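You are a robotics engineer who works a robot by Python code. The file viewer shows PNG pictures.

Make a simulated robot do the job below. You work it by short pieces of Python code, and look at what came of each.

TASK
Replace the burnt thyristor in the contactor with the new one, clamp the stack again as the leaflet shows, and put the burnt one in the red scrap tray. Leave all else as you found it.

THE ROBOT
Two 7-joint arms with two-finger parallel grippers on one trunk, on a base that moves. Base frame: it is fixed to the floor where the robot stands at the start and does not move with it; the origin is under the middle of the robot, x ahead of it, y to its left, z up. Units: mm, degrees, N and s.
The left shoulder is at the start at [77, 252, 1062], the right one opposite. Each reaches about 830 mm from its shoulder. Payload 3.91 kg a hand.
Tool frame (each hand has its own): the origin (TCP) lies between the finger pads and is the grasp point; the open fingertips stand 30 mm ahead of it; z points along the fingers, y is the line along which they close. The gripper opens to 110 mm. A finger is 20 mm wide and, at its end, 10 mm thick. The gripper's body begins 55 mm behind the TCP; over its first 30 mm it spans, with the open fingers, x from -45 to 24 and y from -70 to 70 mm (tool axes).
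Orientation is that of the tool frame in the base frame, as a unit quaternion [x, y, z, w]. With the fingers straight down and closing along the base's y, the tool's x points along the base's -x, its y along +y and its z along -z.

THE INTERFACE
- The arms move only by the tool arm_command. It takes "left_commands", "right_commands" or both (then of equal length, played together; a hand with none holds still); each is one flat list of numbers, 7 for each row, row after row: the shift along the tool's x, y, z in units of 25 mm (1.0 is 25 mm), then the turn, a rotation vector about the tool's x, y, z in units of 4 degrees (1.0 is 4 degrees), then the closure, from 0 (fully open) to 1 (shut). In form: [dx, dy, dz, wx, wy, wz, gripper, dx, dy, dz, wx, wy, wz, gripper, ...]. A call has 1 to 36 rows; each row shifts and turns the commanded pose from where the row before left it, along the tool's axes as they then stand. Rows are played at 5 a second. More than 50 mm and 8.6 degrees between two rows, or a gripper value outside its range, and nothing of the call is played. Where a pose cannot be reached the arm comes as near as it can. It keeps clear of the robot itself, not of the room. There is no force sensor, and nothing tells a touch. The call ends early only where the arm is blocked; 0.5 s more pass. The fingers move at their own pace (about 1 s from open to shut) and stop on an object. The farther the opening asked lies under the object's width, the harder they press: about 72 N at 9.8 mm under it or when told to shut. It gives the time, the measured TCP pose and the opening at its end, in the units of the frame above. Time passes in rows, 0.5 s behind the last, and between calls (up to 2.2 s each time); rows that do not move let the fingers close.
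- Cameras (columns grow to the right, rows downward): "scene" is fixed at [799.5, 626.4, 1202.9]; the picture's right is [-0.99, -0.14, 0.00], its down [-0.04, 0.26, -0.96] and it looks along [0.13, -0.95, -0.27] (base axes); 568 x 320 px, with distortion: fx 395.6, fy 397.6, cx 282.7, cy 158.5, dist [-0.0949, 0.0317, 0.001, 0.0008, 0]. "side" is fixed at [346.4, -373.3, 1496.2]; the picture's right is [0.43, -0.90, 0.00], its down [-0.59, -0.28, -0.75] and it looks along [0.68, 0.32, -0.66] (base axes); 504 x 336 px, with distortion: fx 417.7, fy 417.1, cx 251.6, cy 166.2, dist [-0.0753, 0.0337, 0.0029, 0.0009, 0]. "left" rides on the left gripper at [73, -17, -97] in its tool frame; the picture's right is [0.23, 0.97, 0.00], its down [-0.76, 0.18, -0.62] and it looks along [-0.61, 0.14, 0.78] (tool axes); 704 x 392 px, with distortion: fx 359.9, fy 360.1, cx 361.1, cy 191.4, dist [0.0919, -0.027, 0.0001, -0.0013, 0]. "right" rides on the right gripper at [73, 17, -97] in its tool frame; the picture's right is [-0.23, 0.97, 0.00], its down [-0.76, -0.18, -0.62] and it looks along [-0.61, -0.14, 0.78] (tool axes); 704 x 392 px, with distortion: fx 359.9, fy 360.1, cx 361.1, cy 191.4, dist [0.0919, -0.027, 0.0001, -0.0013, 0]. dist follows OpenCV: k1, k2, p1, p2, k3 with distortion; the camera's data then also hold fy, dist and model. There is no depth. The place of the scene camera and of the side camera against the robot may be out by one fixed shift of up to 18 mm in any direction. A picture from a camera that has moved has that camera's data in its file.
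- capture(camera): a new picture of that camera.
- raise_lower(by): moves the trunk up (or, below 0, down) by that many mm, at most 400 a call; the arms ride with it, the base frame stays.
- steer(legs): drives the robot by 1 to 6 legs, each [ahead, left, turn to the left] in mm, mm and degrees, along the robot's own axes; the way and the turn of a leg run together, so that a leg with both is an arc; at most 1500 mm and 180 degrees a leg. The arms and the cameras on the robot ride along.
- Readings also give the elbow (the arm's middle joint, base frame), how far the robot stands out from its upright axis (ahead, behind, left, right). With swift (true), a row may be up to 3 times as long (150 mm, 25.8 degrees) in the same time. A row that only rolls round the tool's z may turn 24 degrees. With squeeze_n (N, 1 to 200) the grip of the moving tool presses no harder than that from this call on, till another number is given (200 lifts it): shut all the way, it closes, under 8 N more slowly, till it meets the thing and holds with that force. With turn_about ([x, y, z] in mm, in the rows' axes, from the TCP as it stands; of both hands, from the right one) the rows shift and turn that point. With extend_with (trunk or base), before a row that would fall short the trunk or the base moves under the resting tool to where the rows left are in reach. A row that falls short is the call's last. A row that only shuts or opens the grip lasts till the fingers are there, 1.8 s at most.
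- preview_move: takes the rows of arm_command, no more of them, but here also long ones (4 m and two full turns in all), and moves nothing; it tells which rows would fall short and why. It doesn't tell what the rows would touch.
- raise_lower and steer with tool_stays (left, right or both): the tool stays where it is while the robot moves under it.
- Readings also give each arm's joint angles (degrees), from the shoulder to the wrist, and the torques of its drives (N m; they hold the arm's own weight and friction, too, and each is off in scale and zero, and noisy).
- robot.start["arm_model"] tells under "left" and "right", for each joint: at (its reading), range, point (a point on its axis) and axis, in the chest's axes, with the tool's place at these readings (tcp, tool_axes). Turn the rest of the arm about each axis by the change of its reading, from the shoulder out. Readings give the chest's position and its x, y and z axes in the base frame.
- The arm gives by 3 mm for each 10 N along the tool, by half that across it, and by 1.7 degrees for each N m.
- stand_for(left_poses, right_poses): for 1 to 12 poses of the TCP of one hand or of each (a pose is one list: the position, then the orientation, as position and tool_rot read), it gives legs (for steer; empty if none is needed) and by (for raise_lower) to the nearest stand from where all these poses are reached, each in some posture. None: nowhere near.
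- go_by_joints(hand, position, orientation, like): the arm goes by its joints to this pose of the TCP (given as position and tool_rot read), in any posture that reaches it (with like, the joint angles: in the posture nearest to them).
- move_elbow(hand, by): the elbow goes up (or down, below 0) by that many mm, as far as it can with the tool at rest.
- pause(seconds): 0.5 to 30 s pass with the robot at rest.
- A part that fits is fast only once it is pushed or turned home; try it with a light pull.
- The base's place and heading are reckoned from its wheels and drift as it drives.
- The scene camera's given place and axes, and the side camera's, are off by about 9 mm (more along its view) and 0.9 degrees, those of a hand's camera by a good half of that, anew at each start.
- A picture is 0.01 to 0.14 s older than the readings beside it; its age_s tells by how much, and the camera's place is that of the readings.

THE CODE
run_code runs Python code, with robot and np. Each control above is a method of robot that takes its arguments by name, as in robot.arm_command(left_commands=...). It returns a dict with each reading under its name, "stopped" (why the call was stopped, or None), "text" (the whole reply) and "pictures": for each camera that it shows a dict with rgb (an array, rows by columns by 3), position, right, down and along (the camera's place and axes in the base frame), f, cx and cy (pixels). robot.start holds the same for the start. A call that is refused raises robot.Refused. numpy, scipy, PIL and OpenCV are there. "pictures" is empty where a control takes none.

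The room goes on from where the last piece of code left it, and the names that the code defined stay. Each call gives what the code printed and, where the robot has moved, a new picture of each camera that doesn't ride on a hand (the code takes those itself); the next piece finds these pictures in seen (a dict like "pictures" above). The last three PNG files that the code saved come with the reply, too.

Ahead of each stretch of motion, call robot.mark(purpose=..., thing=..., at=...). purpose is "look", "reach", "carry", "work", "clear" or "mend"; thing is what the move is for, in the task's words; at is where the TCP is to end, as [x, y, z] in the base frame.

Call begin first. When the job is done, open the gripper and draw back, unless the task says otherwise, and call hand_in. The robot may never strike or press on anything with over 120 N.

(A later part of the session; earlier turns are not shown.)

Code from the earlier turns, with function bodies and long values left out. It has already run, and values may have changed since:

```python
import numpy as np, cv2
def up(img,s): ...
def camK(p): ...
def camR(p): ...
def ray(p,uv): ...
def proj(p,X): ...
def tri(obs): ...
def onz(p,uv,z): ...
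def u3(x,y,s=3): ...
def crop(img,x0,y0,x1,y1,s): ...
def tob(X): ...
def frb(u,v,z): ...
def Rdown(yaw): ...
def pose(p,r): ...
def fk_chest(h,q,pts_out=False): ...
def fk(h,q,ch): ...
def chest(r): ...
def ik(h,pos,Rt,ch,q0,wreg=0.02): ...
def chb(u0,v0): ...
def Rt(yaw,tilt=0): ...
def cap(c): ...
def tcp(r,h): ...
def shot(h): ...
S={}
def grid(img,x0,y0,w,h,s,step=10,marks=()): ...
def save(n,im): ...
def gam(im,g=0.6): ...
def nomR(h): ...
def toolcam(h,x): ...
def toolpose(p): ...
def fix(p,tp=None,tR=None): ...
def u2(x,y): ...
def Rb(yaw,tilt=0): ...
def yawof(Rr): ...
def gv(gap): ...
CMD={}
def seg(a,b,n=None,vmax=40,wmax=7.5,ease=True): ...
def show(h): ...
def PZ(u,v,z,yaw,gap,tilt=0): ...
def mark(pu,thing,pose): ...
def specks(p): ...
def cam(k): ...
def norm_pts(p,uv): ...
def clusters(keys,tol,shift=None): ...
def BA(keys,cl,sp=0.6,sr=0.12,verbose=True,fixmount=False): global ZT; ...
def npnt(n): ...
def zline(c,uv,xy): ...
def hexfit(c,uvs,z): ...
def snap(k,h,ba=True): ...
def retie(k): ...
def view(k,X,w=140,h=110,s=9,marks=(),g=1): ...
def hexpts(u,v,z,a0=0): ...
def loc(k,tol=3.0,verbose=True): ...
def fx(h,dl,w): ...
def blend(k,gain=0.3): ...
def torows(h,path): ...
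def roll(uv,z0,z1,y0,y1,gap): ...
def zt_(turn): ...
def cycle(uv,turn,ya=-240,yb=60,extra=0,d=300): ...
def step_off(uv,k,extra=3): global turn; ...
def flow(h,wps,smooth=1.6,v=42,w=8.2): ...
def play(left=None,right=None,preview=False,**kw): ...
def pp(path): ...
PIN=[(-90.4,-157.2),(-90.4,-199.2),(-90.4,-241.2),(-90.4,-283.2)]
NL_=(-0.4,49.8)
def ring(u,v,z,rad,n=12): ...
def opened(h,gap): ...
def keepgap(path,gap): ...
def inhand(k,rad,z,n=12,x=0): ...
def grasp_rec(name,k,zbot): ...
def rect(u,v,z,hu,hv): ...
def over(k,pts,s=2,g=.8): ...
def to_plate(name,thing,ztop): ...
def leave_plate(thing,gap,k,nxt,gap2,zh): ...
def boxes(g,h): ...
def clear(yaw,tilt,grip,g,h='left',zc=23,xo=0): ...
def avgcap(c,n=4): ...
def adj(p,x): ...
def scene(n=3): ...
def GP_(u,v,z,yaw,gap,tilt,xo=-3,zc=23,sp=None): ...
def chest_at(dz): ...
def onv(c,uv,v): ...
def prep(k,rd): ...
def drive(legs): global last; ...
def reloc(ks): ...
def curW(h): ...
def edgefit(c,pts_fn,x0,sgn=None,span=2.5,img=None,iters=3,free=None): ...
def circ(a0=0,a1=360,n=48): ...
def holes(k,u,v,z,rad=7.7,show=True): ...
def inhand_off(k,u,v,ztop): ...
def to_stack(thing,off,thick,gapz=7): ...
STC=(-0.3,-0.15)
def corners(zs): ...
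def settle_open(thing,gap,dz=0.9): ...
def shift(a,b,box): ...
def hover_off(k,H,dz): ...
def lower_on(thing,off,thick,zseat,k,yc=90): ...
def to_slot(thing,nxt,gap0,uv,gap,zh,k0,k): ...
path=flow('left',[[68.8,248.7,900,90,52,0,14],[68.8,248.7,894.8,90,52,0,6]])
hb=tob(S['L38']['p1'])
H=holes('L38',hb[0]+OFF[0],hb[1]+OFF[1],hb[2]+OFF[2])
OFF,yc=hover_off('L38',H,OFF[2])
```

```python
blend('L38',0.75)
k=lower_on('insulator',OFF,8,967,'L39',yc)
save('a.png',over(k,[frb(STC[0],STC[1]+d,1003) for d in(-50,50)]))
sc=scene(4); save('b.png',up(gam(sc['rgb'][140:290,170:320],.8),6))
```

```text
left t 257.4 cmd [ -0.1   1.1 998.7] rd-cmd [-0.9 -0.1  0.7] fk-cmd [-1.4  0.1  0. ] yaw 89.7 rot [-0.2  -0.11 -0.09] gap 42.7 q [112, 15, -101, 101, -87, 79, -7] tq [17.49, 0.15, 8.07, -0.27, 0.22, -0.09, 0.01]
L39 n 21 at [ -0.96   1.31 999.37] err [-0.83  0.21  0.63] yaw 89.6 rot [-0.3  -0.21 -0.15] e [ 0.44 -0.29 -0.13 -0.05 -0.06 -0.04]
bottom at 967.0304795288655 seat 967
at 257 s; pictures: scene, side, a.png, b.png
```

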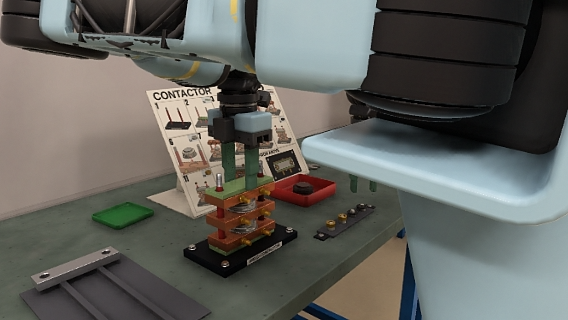

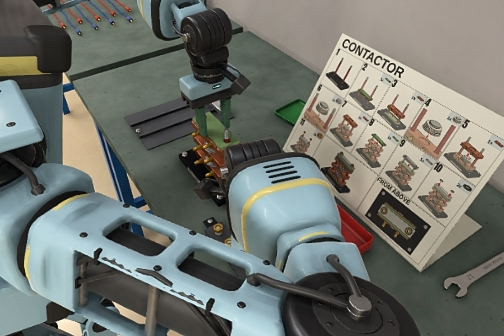

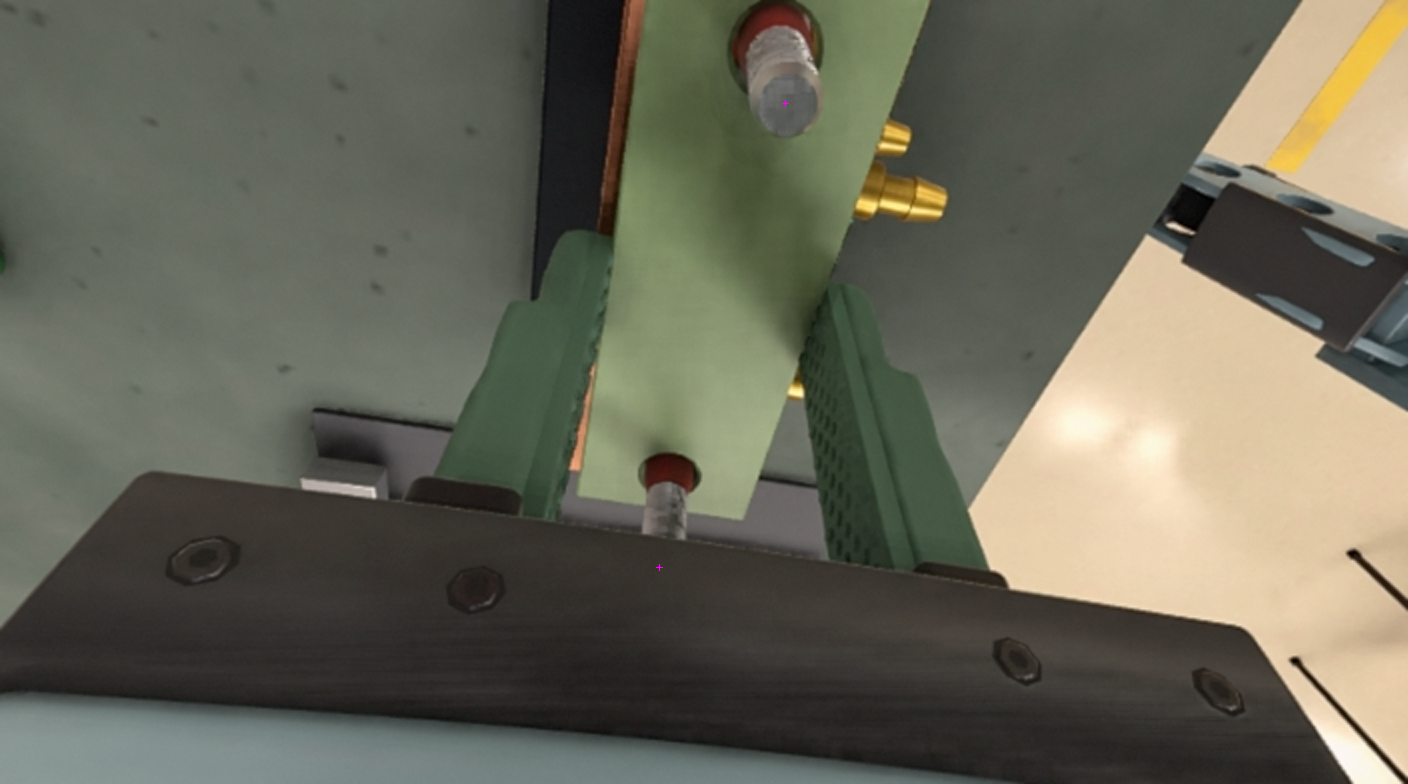

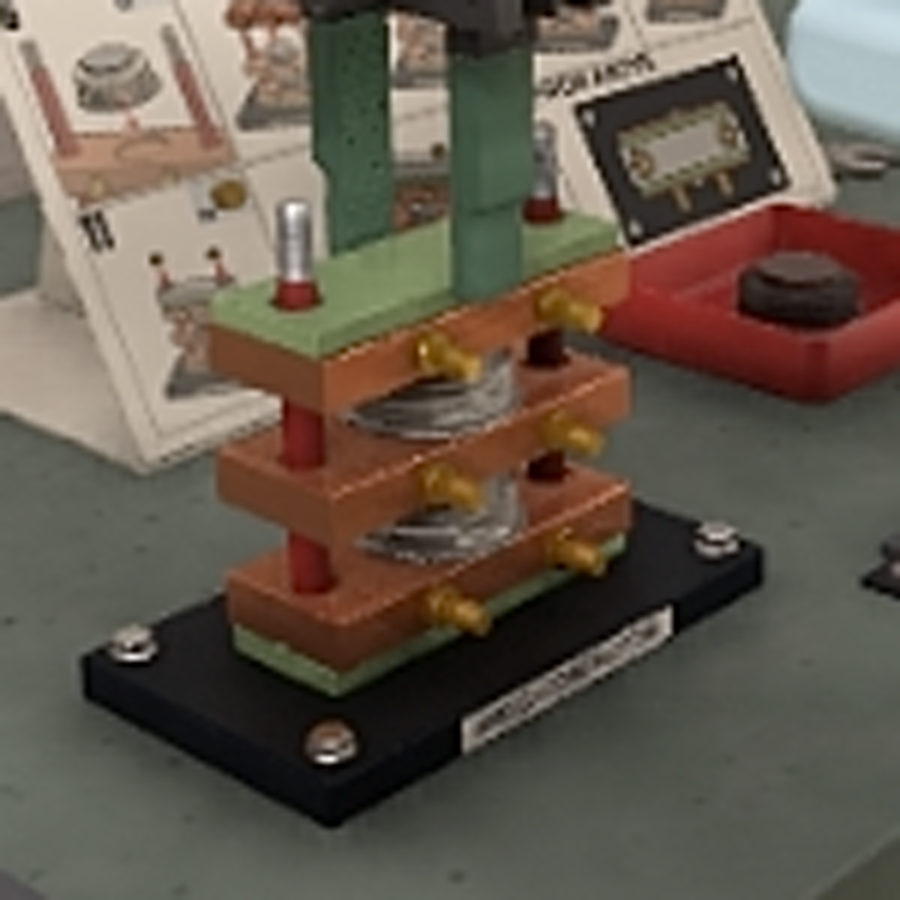

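```python
to_slot('insulator','clamp bar',53,(126.7,249.6),42,925,'L40','L41')
H=holes('L41',126.7,249.6,875.4)
save('a.png',over('L41',[frb(*h[:3]) for h in H]+[frb(126.7+du,249.6+dv,875.4) for du in(-15,15) for dv in(-50,0,50)]))
```

```text
L40 n 22 at [ -1.07   1.33 997.96] err [-0.94  0.22 -0.78] yaw 89.6 rot [-0.28 -0.14 -0.16] e [ 0.25  0.07 -0.31 -0.01 -0.04 -0.05]
left t 261.1 cmd [126.7 249.6 925. ] rd-cmd [-1.   0.9 -1.1] fk-cmd [-0.8  1.7 -1.1] yaw 90.1 rot [0.1  0.06 0.1 ] gap 41.7 q [104, 38, -103, 79, -90, 75, -50] tq [21.29, 0.03, 8.58, 0.28, -0.05, -0.29, 0.11]
L41 n 7 at [126.16 250.96 924.24] err [-0.54  1.36 -0.76] yaw 90.1 rot [0.03 0.11 0.13] e [ 0.05 -0.14 -0.13 -0.01  0.   -0.03]
  hole [127.03 198.11 875.4    7.88] 0.4
  hole [126.91 299.53 875.4    7.77] 0.06
at 261 s; pictures: scene, side, a.png
```

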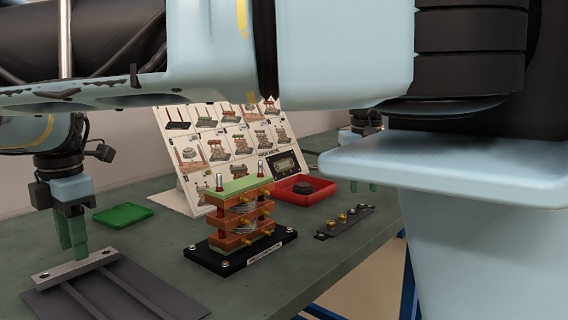

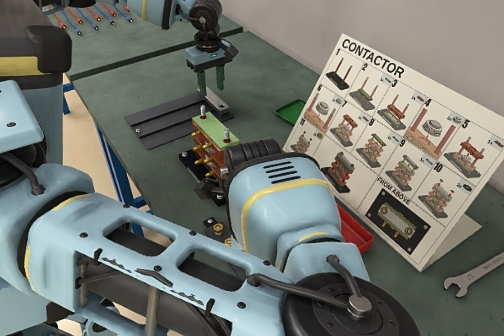

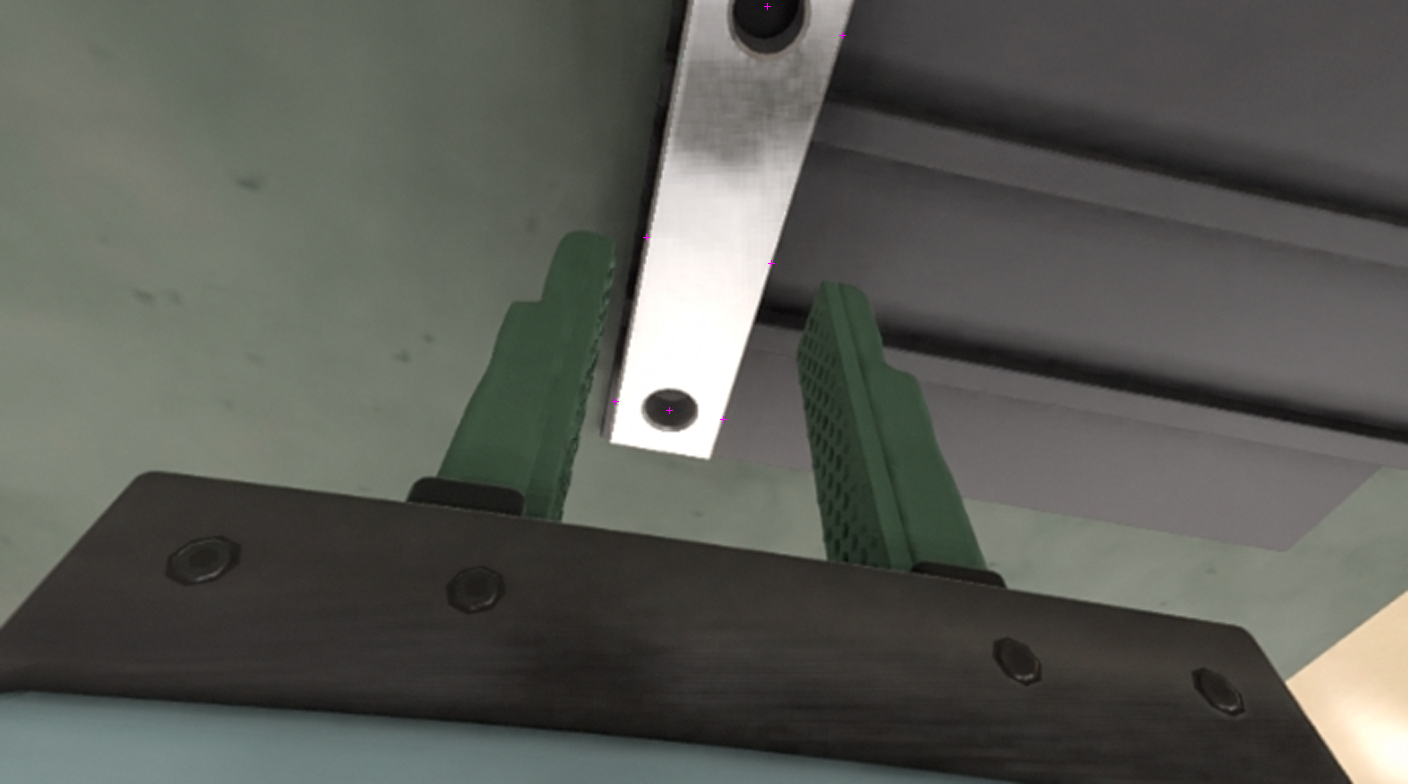

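```python
blend('L41',0.7)
path=flow('left',[[127.0,249.3,902,90,42,0,14],[127.0,249.3,896.3,90,42,0,6]])
mark('reach','clamp bar',path[-1]); play(left=path+[PZ(127.0,249.3,896.3,90,0)+[90]])
snap('L42','left'); loc('L42')
OFF=inhand_off('L42',127.0,249.3,875.4)
hb=tob(S['L42']['p1'])
save('a.png',over('L42',[frb(hb[0]+OFF[0],hb[1]+OFF[1]+d,875.4) for d in(-50,50)]))
```

```text
left t 262.9 cmd [127.  249.3 896.3] rd-cmd [-0.8  0.   1.1] fk-cmd [-0.1 -0.5 -0.4] yaw 90.1 rot [0.1  0.06 0.1 ] gap 29.4 q [102, 36, -105, 77, -90, 71, -50] tq [21.47, 0.41, 8.25, 0.02, 0.06, -0.16, 0.08]
L42 n 5 at [126.78 248.31 896.6 ] err [-0.22 -0.99  0.3 ] yaw 90.1 rot [0.06 0.12 0.14] e [ 0.03 -0.27 -0.05 -0.    0.   -0.01]
  hole [126.92 198.57 875.4    7.26] 0.37
  hole [126.95 299.66 875.4    7.84] 0.07
offset [  0.16   0.25 -21.2 ] len 101.1 yaw -0.01
at 263 s; pictures: scene, side, a.png
```

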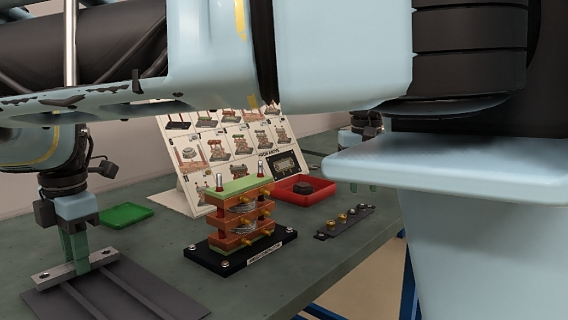

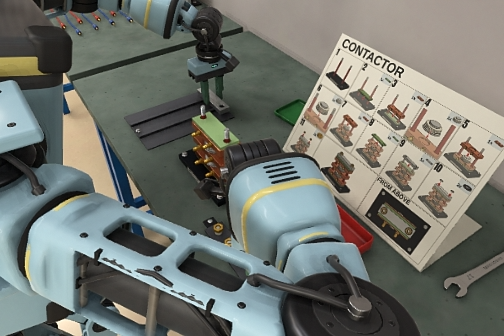

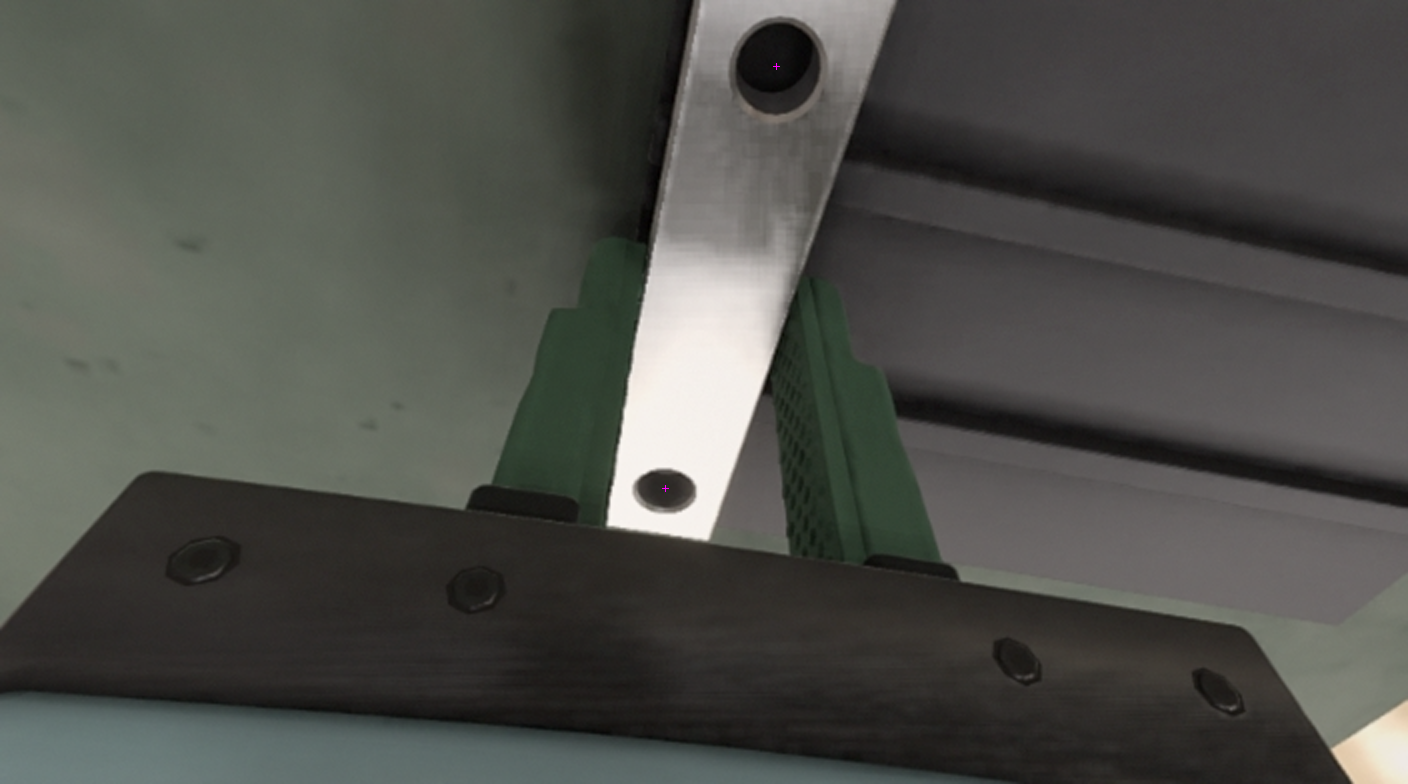

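```python
OFF[1]=1.1
to_stack('clamp bar',OFF,13)
snap('L43','left'); loc('L43')
hb=tob(S['L43']['p1'])
H=holes('L43',hb[0]+OFF[0],hb[1]+OFF[1],hb[2]+OFF[2])
OFF2,yc=hover_off('L43',H,OFF[2])
save('a.png',over('L43',[frb(*h[:3]) for h in H]+[frb(STC[0],STC[1]+d,1003) for d in(-50,50)]))
save('b.png',view('L43',frb(*H[0][:3]),w=100,h=70,s=10,marks=[frb(H[0][0]+7.7*np.cos(a),H[0][1]+7.7*np.sin(a),H[0][2]) for a in np.arange(12)*np.pi/6],g=.8))
```

```text
left t 266.2 cmd [  -0.5   -1.2 1044.2] rd-cmd [-2.  -0.   0.8] fk-cmd [-2.6 -0.6  0.2] yaw 90.1 rot [0.1  0.06 0.1 ] gap 29.4 q [116, 15, -98, 100, -82, 83, -8] tq [20.71, 0.55, 10.23, -1.0, 0.01, -0.19, 0.13]
L43 n 21 at [  -1.75   -1.71 1044.56] err [-1.29 -0.46  0.36] yaw 90.1 rot [0.01 0.04 0.1 ] e [ 0.69 -0.13 -0.44 -0.04 -0.07 -0.04]
  hole [  -1.95  -51.47 1023.36    7.4 ] 0.44
  hole [  -1.51   49.57 1023.36    7.82] 0.06
off [  0.02   0.76 -21.2 ] yaw cmd 90.25
at 266 s; pictures: scene, side, a.png, b.png
```

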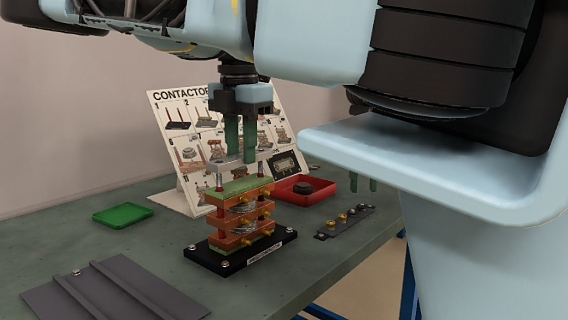

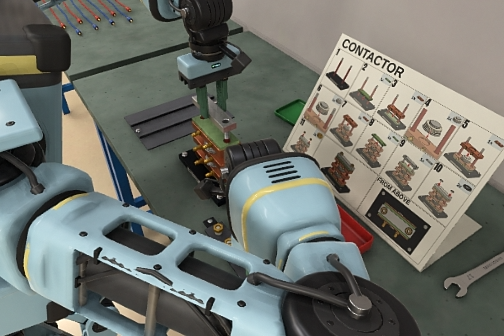

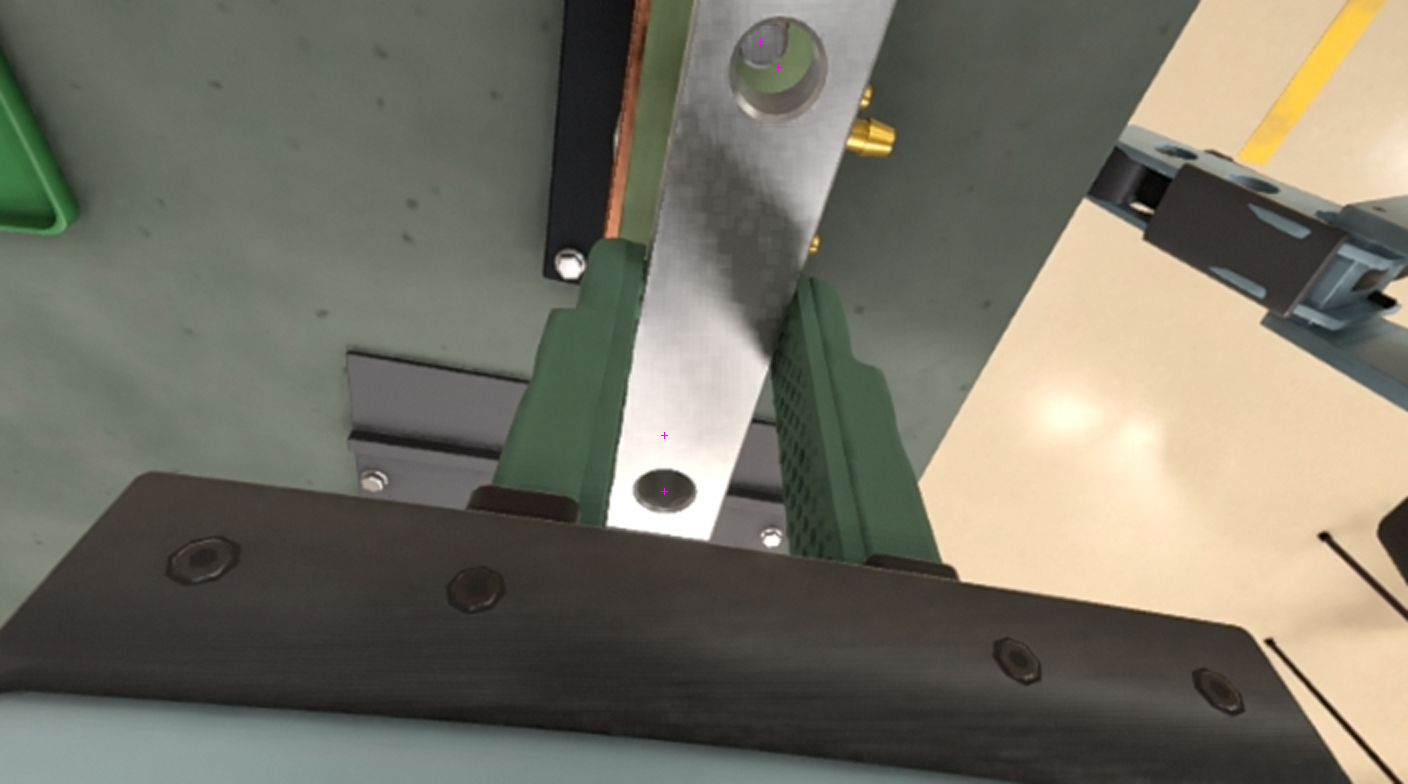

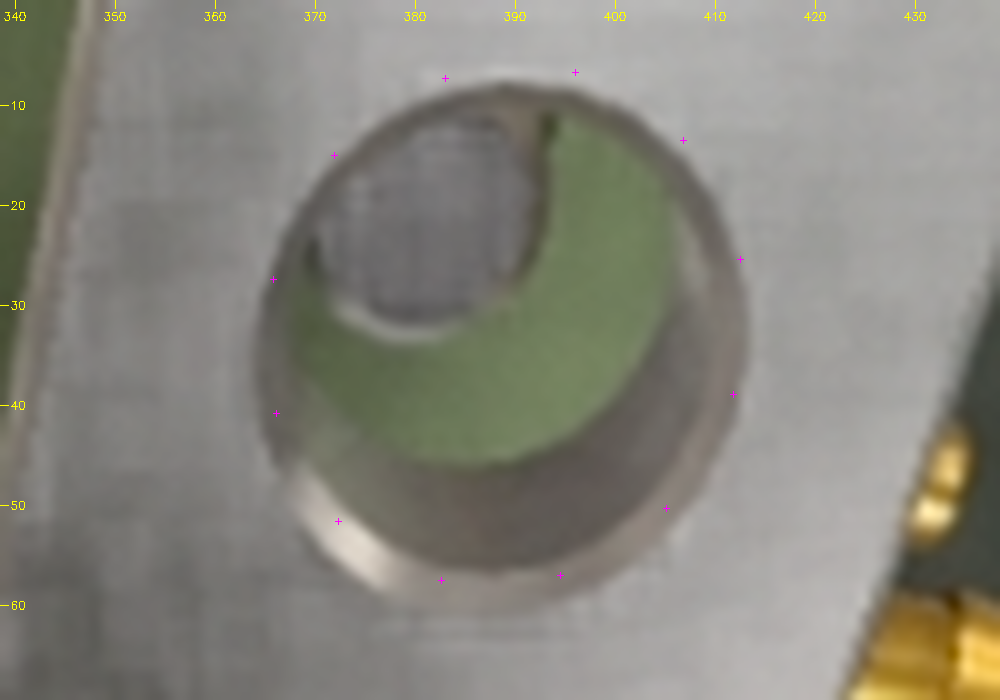

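```python
OFF=np.array([0.1,1.15,-21.2]); blend('L43',0.75)
k=lower_on('clamp bar',OFF,13,975,'L44',90.1)
save('a.png',over(k,[frb(STC[0],STC[1]+d,1003) for d in(-50,50)]))
sc=scene(4); save('b.png',up(gam(sc['rgb'][140:290,170:320],.8),6))
```

```text
left t 268.1 cmd [  -0.4   -1.3 1008.6] rd-cmd [ 1.1  0.6 -0.4] fk-cmd [0.4 1.2 1.6] yaw 90.1 rot [ 0.1   0.06 -0.  ] gap 29.4 q [113, 15, -101, 100, -85, 80, -7] tq [18.8, -0.15, 8.89, -0.66, -0.02, -0.2, 0.01]
L44 n 20 at [   0.38   -0.81 1009.18] err [0.78 0.49 0.58] yaw 90.1 rot [0.01 0.05 0.01] e [-0.06 -0.16 -0.15 -0.04 -0.02 -0.06]
bottom at 974.9827624455595 seat 975
at 268 s; pictures: scene, side, a.png, b.png
```

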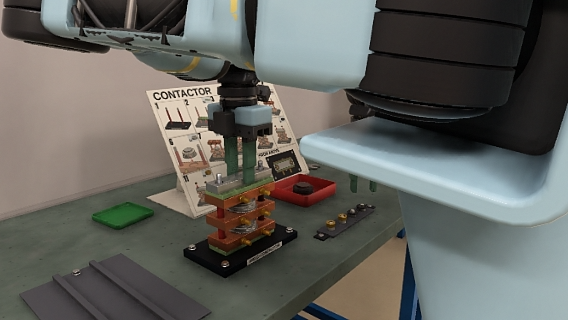

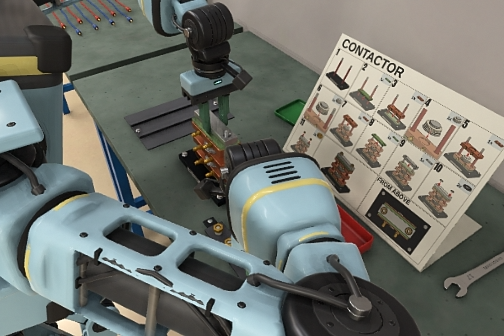

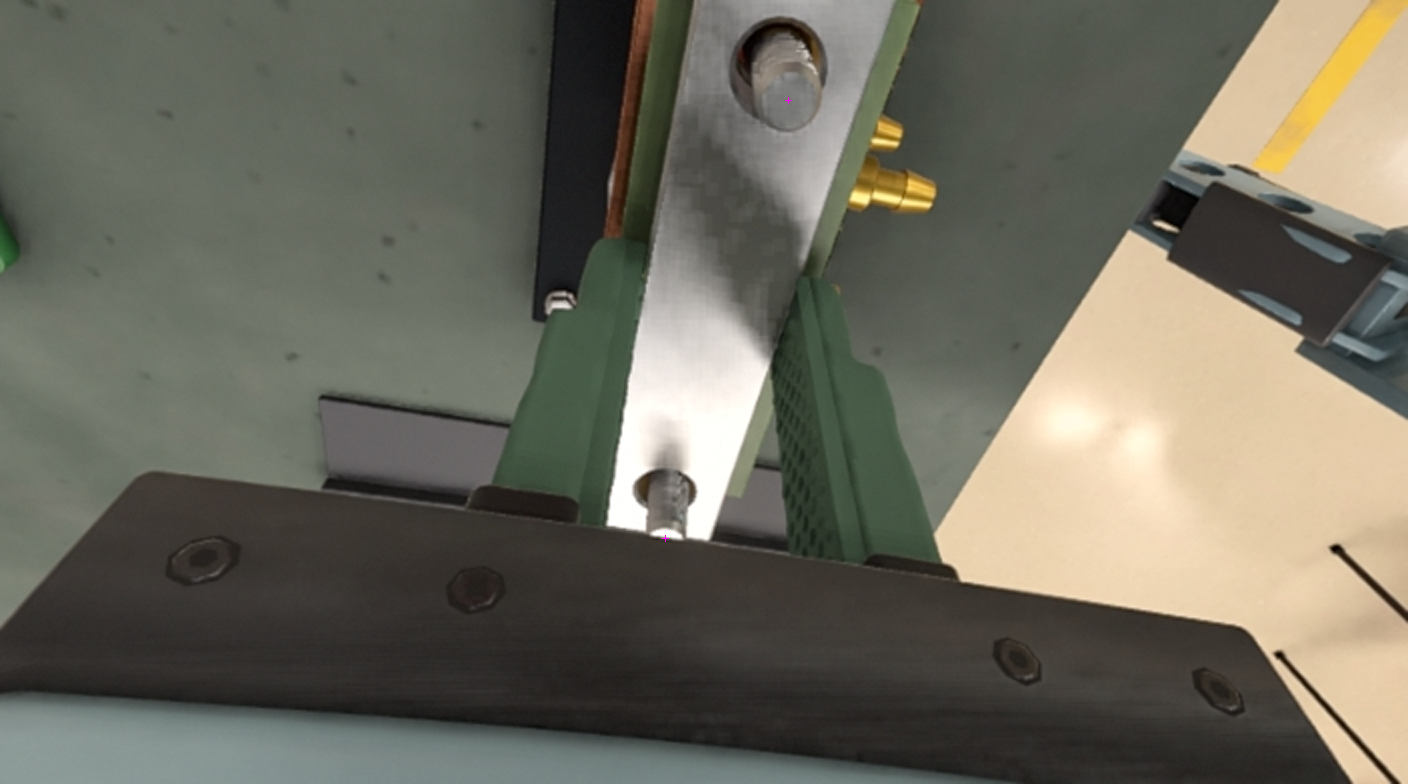

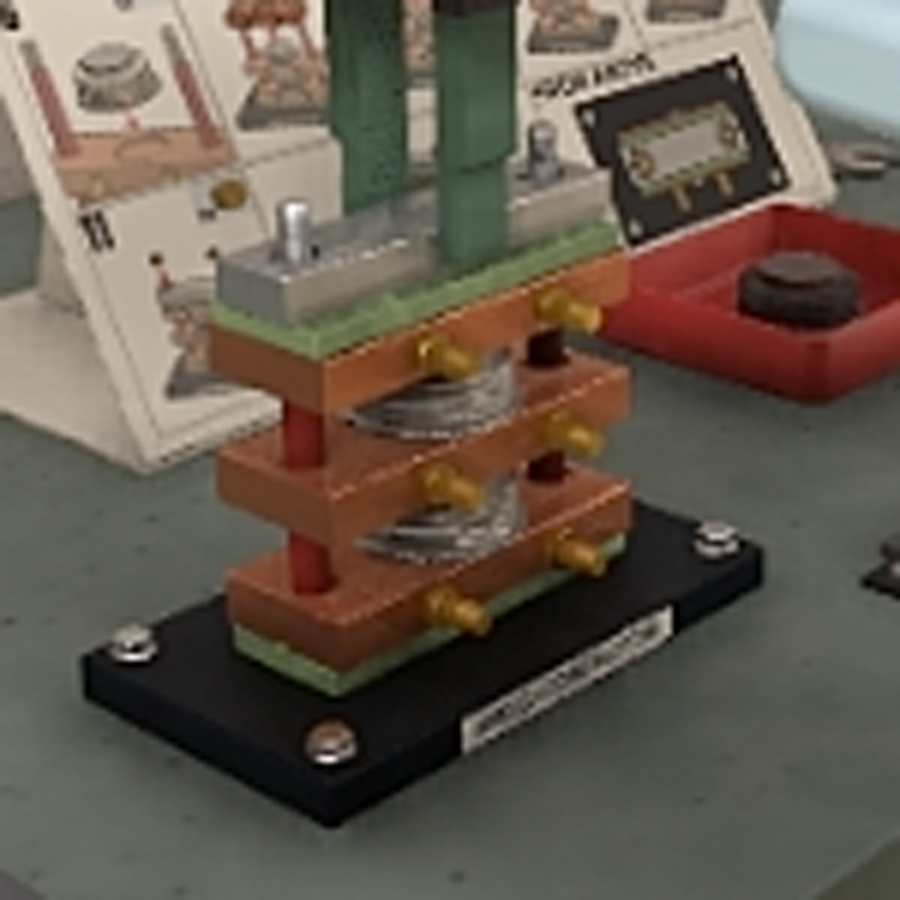

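```python
b=tob(CMD['left'][0])
path=keepgap(flow('left',[[b[0],b[1],b[2]+14,90,40,0,14],[b[0],b[1],1050,90,40,0,30],[-10,60,1100,90,40],[-50,280,1170,90,40]]),40)
print(play(left=path,preview=True))
mark('clear','clamp bar',path[-1]); play(left=opened('left',40)+path)
snap('R43','right'); loc('R43')
save('a.png',over('R43',[frb(*p,870) for p in PIN]))
```

```text
12 rows: every row is in reach
{'stopped': None, 'text': 'every row is in reach', 'every row is in reach': '', 'pictures': {}}
left t 271.4 cmd [ -50.  280. 1170.] rd-cmd [1.6 1.5 0.4] fk-cmd [0.6 1.5 1.3] yaw 90.1 rot [-0.06  0.1   0.1 ] gap 40.7 q [129, 62, -90, 119, -71, 102, -33] tq [13.59, -3.15, 7.67, -1.53, -0.09, -0.1, 0.08]
R43 n 9 at [ -90.17 -284.29  930.77] err [ 0.23 -1.09  0.77] yaw -44.8 rot [-0.28  0.16  0.18] e [ 0.07 -0.25 -0.03 -0.02  0.01 -0.01]
at 271 s; pictures: scene, side, a.png
```

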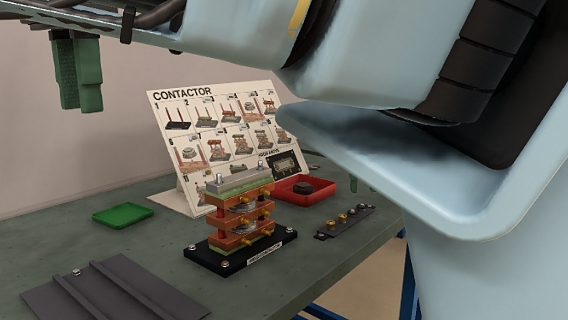

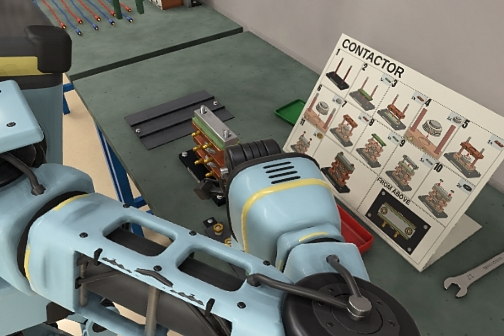

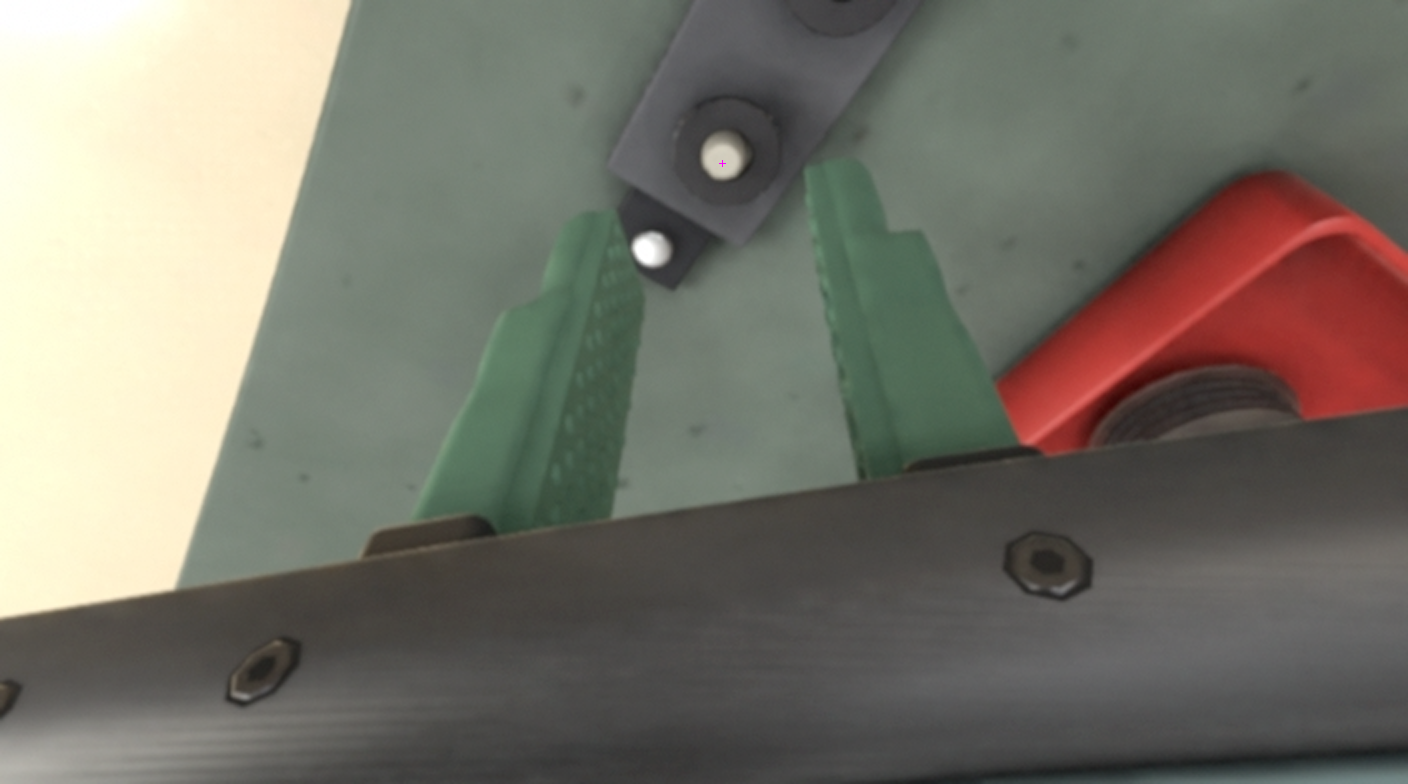

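```python
c=cam('R43')
for z in (862.5,863.2,864):
    x,res=edgefit(c,circ(),[*PIN[3],z,11.5],free=[0,1,3],span=4); print(x.round(2),res)
save('a.png',view('R43',frb(*PIN[3],864),w=110,h=90,s=10,marks=[frb(x[0]+x[3]*np.cos(a),x[1]+x[3]*np.sin(a),x[2]) for a in np.arange(16)*np.pi/8]+[frb(*PIN[3],870)],g=.6))
print([k for k in S if k.startswith('R')])
for k in S:
    if k.startswith('R') and 'p1' in S[k]: print(k,tob(S[k]['p1']).round(1),round(yawof(S[k]['R1']),1), S[k].get('gap'))
```

```text
[ -88.91 -283.65  862.5    12.17] 0.49
[ -89.07 -283.43  863.2    12.13] 0.54
[ -89.23 -283.14  864.     12.04] 0.48
['R0', 'R1', 'R2', 'R3', 'R4', 'R5', 'R6', 'R7', 'R8_0', 'R8_1', 'R8_2', 'R9', 'R10', 'R11', 'R12', 'R13', 'R14', 'R15', 'R16_0', 'R16_1', 'R16_2', 'R16_3', 'R17', 'R18', 'R19', 'R20', 'R21', 'R22', 'R23', 'R24', 'R25', 'R26', 'R27', 'R28', 'R29', 'R30', 'R31', 'R32', 'R33', 'R34', 'R35', 'R36', 'R37', 'R38', 'R39', 'R40', 'R41', 'R42', 'R43']
R0 [ -69.9 -131.9 1234.5] 1.9 109.9
R1 [ -17.   -49.6 1110.8] -8.6 40.3
R2 [   0.3  -52.1 1045.1] -60.4 29.9
R3 [  -0.7  -49.4 1020.6] -59.8 22.3
R4 [  -0.5  -51.  1024.6] -59.8 15.7
R5 [   0.   -50.4 1024.4] -30.1 15.7
R6 [  -0.2  -50.5 1022.3] 119.6 27.7
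R7 [  -0.3  -50.4 1024.6] 60.2 15.6
R8_0 [  -0.6  -50.  1026.7] 60.2 15.6
R8_1 [  -0.8  -50.5 1028.7] 60.2 15.6
R8_2 [  -0.2  -50.3 1030.2] 60.1 15.6
R9 [  -0.9  -50.5 1033.3] 60.0 15.6
R10 [ -91.2 -156.9  925.2] 0.0 15.6
R11 [ -90.2 -156.5  895.4] 0.2 15.6
R13 [   0.5   49.8 1046.1] -170.1 27.8
R14 [  -0.6   49.6 1023.4] 119.8 15.8
R15 [  -0.5   49.7 1025. ] 60.2 15.8
R16_0 [  -0.2   50.2 1025. ] 60.0 15.8
R16_1 [  -0.4   49.8 1026.8] 59.9 15.8
R16_2 [  -0.2   50.3 1027.7] 59.9 15.8
R16_3 [  -0.4   49.7 1032.4] 60.1 15.8
R17 [ -88.8 -198.4  924.3] 0.0 15.8
R18 [ -91.3 -199.4  894.7] 0.1 15.8
R19 [  -1.9   48.4 1044.9] -0.0 33.9
R20 [  -0.5   50.4 1019.1] 0.0 23.0
R21 [ -90.6 -281.8  921.7] -45.0 23.0
R22 [ -89.9 -283.   893.7] -45.0 23.0
R23 [  -0.4  -48.5 1044.1] -0.1 32.8
R24 [  -0.5  -50.8 1019.2] -0.1 23.1
R25 [ -89.4 -241.2  921.3] -44.8 23.1
R26 [ -90.3 -240.9  893.7] -45.2 23.1
R27 [   0.1   -2.  1031.2] 60.1 67.8
R28 [ -1.1  -0.2 967.2] 60.1 48.7
R29 [ -10.2 -155.1  891.9] 39.8 48.7
R30 [ -10.2 -155.6  889.7] 39.8 62.6
R31 [   0.     4.1 1016.9] -89.8 65.8
R32 [ -0.8   5.4 928.6] -90.1 49.4
R33 [  76.2 -279.4  896.8] -90.1 49.2
R34 [ 102.4 -280.8  984.2] -49.9 63.1
R35 [  20.7 -283.5  983.4] -50.0 63.1
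R36 [ -10.5 -157.   925.1] 39.9 63.1
R37 [ -10.8 -154.9  891.4] 40.3 48.7
R38 [  -1.4    0.8 1004.6] 59.8 48.7
R39 [  0.3   0.1 973.9] 59.8 48.7
R40 [ -0.4  -0.9 967.7] 60.2 48.7
R41 [ -0.3  -0.6 965.4] 60.2 61.9
R42 [ -90.  -284.4  930.9] -44.9 32.9
R43 [ -90.2 -284.3  930.8] -44.8 32.9
at 271 s; pictures: a.png
```

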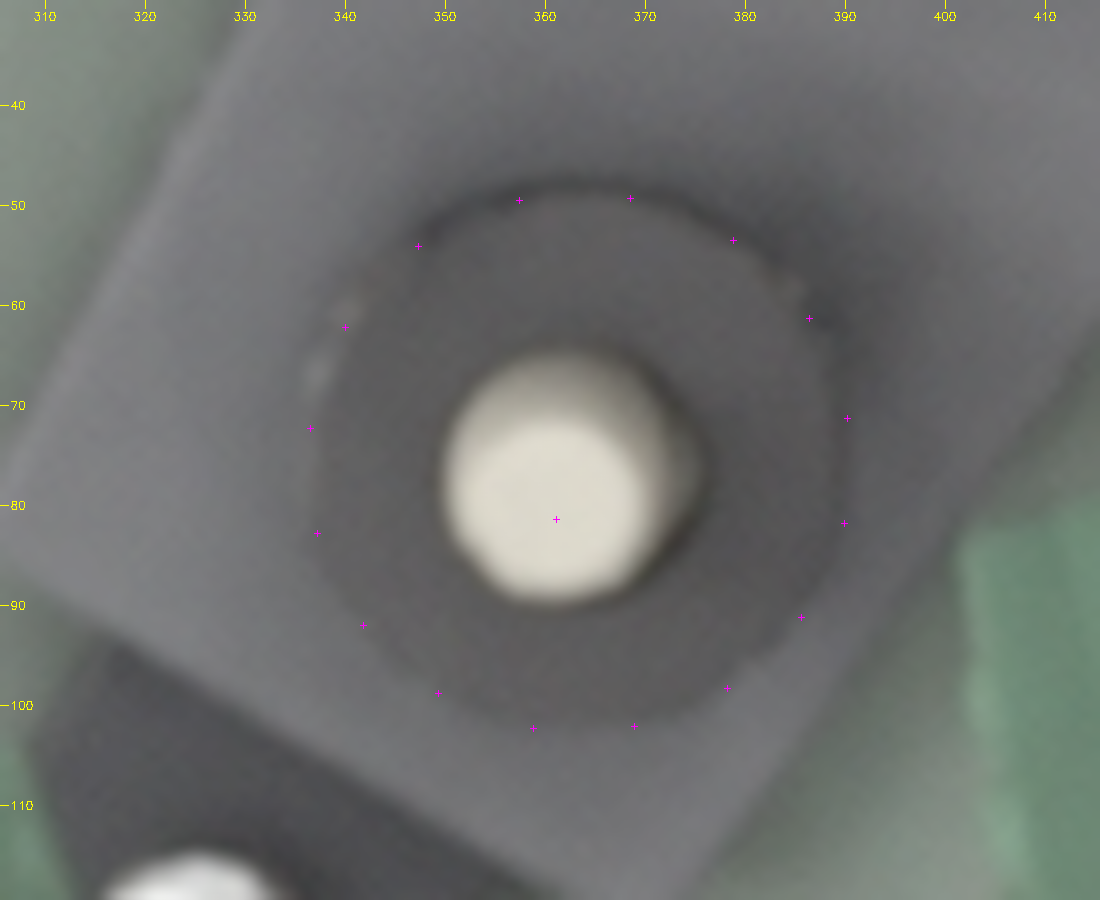

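```python
blend('R43',0.7)
W3=(-89.6,-283.0)
path=flow('right',[[*W3,899,-45,33,0,14],[*W3,893.0,-45,33,0,5]])
mark('reach','spring washer',path[-1]); play(right=path,squeeze_n=30)
snap('R44','right'); loc('R44')
save('a.png',view('R44',frb(*PIN[3],864),w=220,h=150,s=5,marks=[frb(W3[0]+12*np.cos(a),W3[1]+12*np.sin(a),864.5) for a in np.arange(16)*np.pi/8]+[frb(*PIN[3],870)],g=.6))
```

```text
right t 273.0 cmd [ -89.6 -283.   893. ] rd-cmd [-2.   0.7  1.3] fk-cmd [-1.4  2.2  2. ] yaw -44.7 rot [-0.27  0.21  0.27] gap 32.9 q [97, 64, -108, 132, -112, 74, -61] tq [8.92, 2.34, 6.12, 3.3, -0.02, 0.05, -0.06]
R44 n 4 at [ -90.6  -281.62  894.23] err [-1.    1.38  1.23] yaw -44.9 rot [-0.24  0.19  0.13] e [ 0.22 -0.35  0.18 -0.   -0.03 -0.07]
at 273 s; pictures: scene, side, a.png
```

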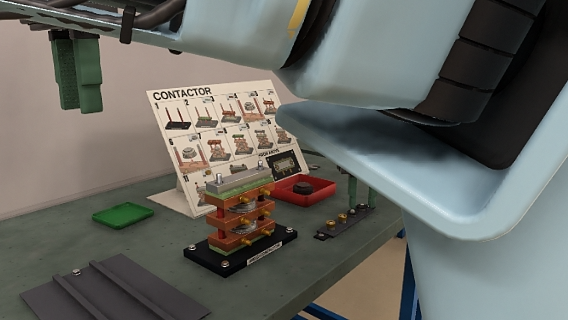

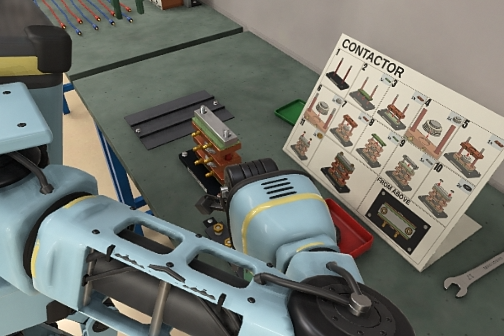

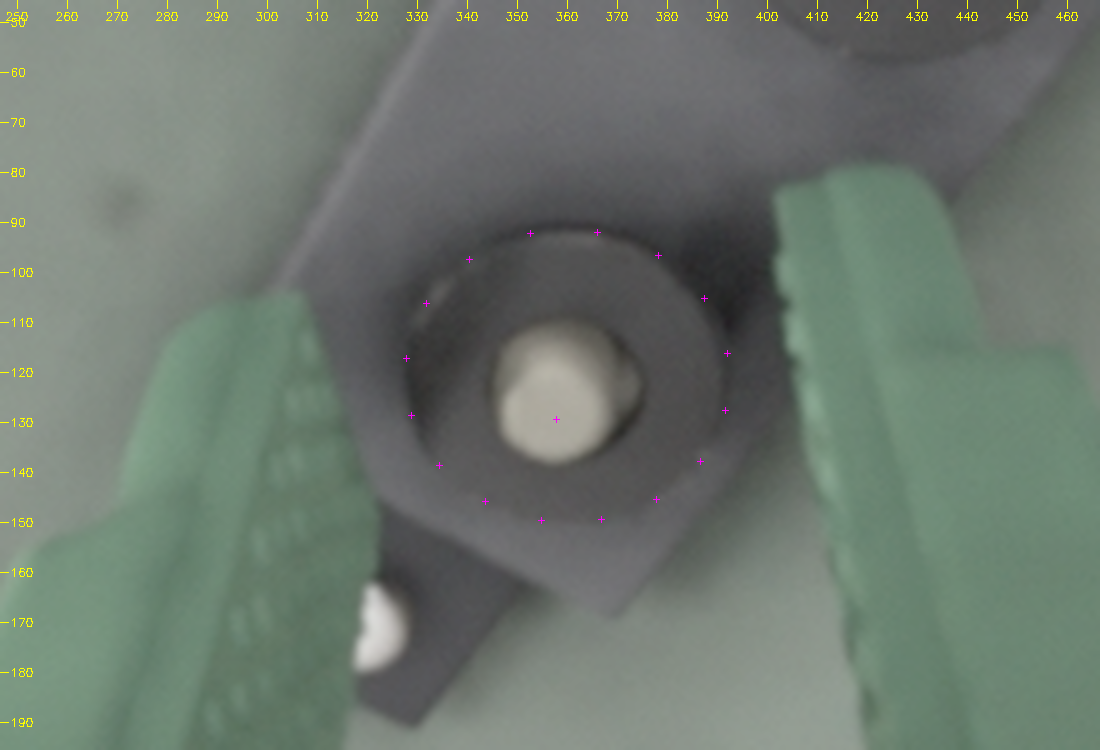

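```python
blend('R44',0.7)
W3=(-89.8,-283.0)
play(right=[PZ(*W3,893.0,-45,33),PZ(*W3,893.0,-45,0)],squeeze_n=30)
snap('R45','right'); loc('R45')
c=cam('R45'); x,res=edgefit(c,circ(),[*W3,864.5,12],free=[0,1],span=4); print(x.round(2),res)
save('a.png',view('R45',frb(*PIN[3],864),w=220,h=150,s=5,marks=inhand('R45',12,29.2,16)+[frb(*PIN[3],870)],g=.6))
```

```text
right t 274.1 cmd [ -89.8 -283.   893. ] rd-cmd [ 0.2  0.2 -0.3] fk-cmd [-0.4  0.6  1. ] yaw -45.3 rot [ 0.43 -0.2  -0.3 ] gap 23.0 q [97, 64, -107, 132, -111, 73, -61] tq [9.16, 2.61, 5.99, 3.71, 0.03, 0.16, 0.01]
R45 n 6 at [ -89.77 -282.82  893.36] err [0.03 0.18 0.36] yaw -45.3 rot [ 0.39 -0.26 -0.3 ] e [-0.09 -0.26 -0.    0.01 -0.01  0.  ]
[ -89.38 -283.05  864.5    12.  ] 0.42
at 274 s; pictures: scene, side, a.png
```

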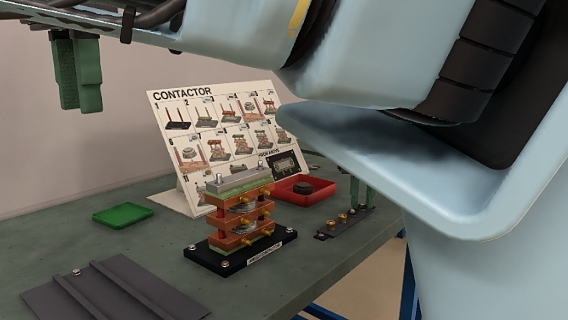

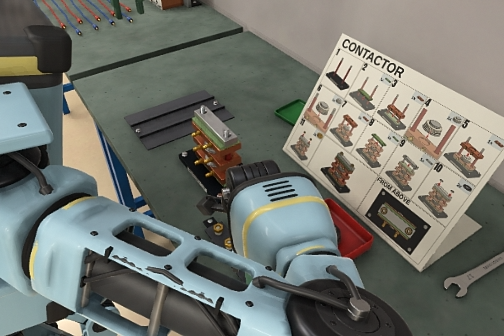

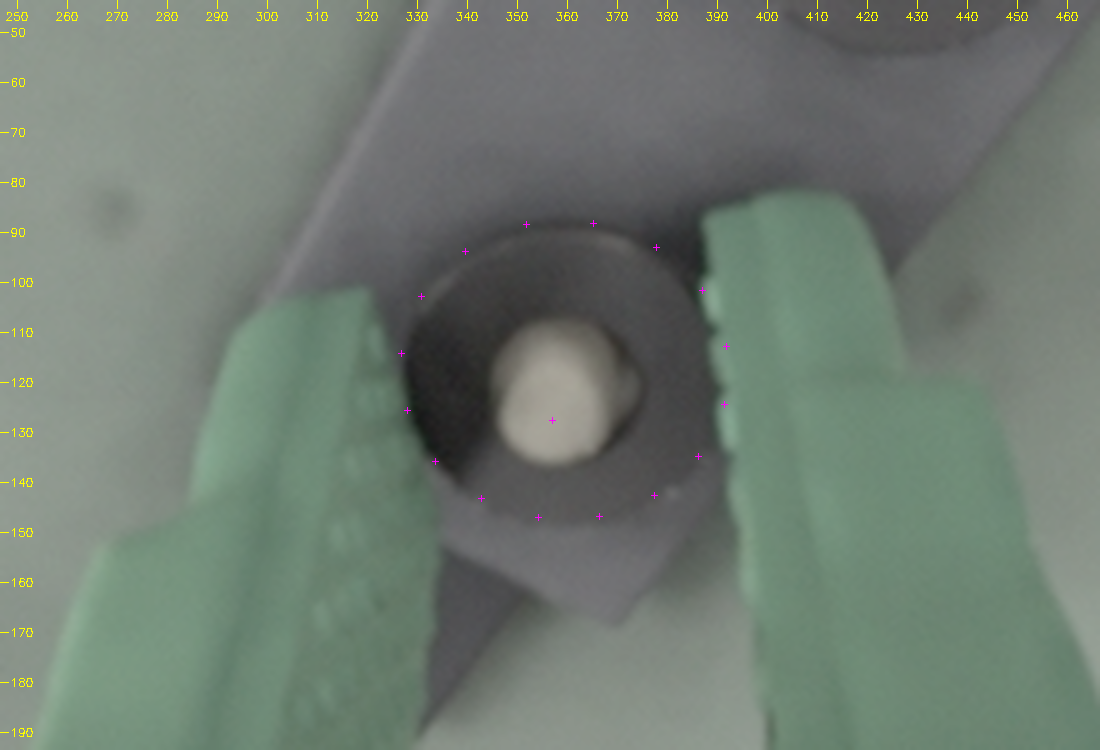

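```python
path=flow('right',[[*W3,908,-45,0,0,6],[*W3,950,-45,0,0,25],[-80,-200,1035,-25,0],[-25,-10,1064,0,0],[NL_[0],NL_[1]-4,1056,0,0,0,25],[*NL_,1039,0,0,0,10]])
print(len(path))
mark('carry','spring washer',path[-1]); play(right=path,squeeze_n=30)
snap('R46','right'); loc('R46')
hb=tob(S['R46']['p1'])
c=cam('R46'); x,res=edgefit(c,circ(),[hb[0]+.4,hb[1],hb[2]-28.9,12],free=[0,1],span=4); print(x.round(2),res)
save('a.png',view('R46',frb(*NL_,1005),w=220,h=150,s=5,marks=[frb(x[0]+12*np.cos(a),x[1]+12*np.sin(a),x[2]) for a in np.arange(16)*np.pi/8]+[frb(*NL_,1003)],g=.7))
```

```text
18
right t 278.1 cmd [  -0.4   49.8 1039. ] rd-cmd [ 1.2 -1.3  1.5] fk-cmd [ 1.1 -0.8  2.3] yaw -0.3 rot [ 0.35 -0.46 -0.32] gap 23.0 q [112, 4, -94, 90, -85, 86, -93] tq [13.89, 1.61, 7.91, -0.03, 0.01, 0.05, 0.01]
R46 n 25 at [   1.43   48.26 1040.85] err [ 1.83 -1.54  1.85] yaw -0.2 rot [ 0.33 -0.31 -0.17] e [ 0.13 -0.17  0.28 -0.04  0.02  0.02]
[   1.63   48.46 1011.95   12.  ] 0.38
at 278 s; pictures: scene, side, a.png
```

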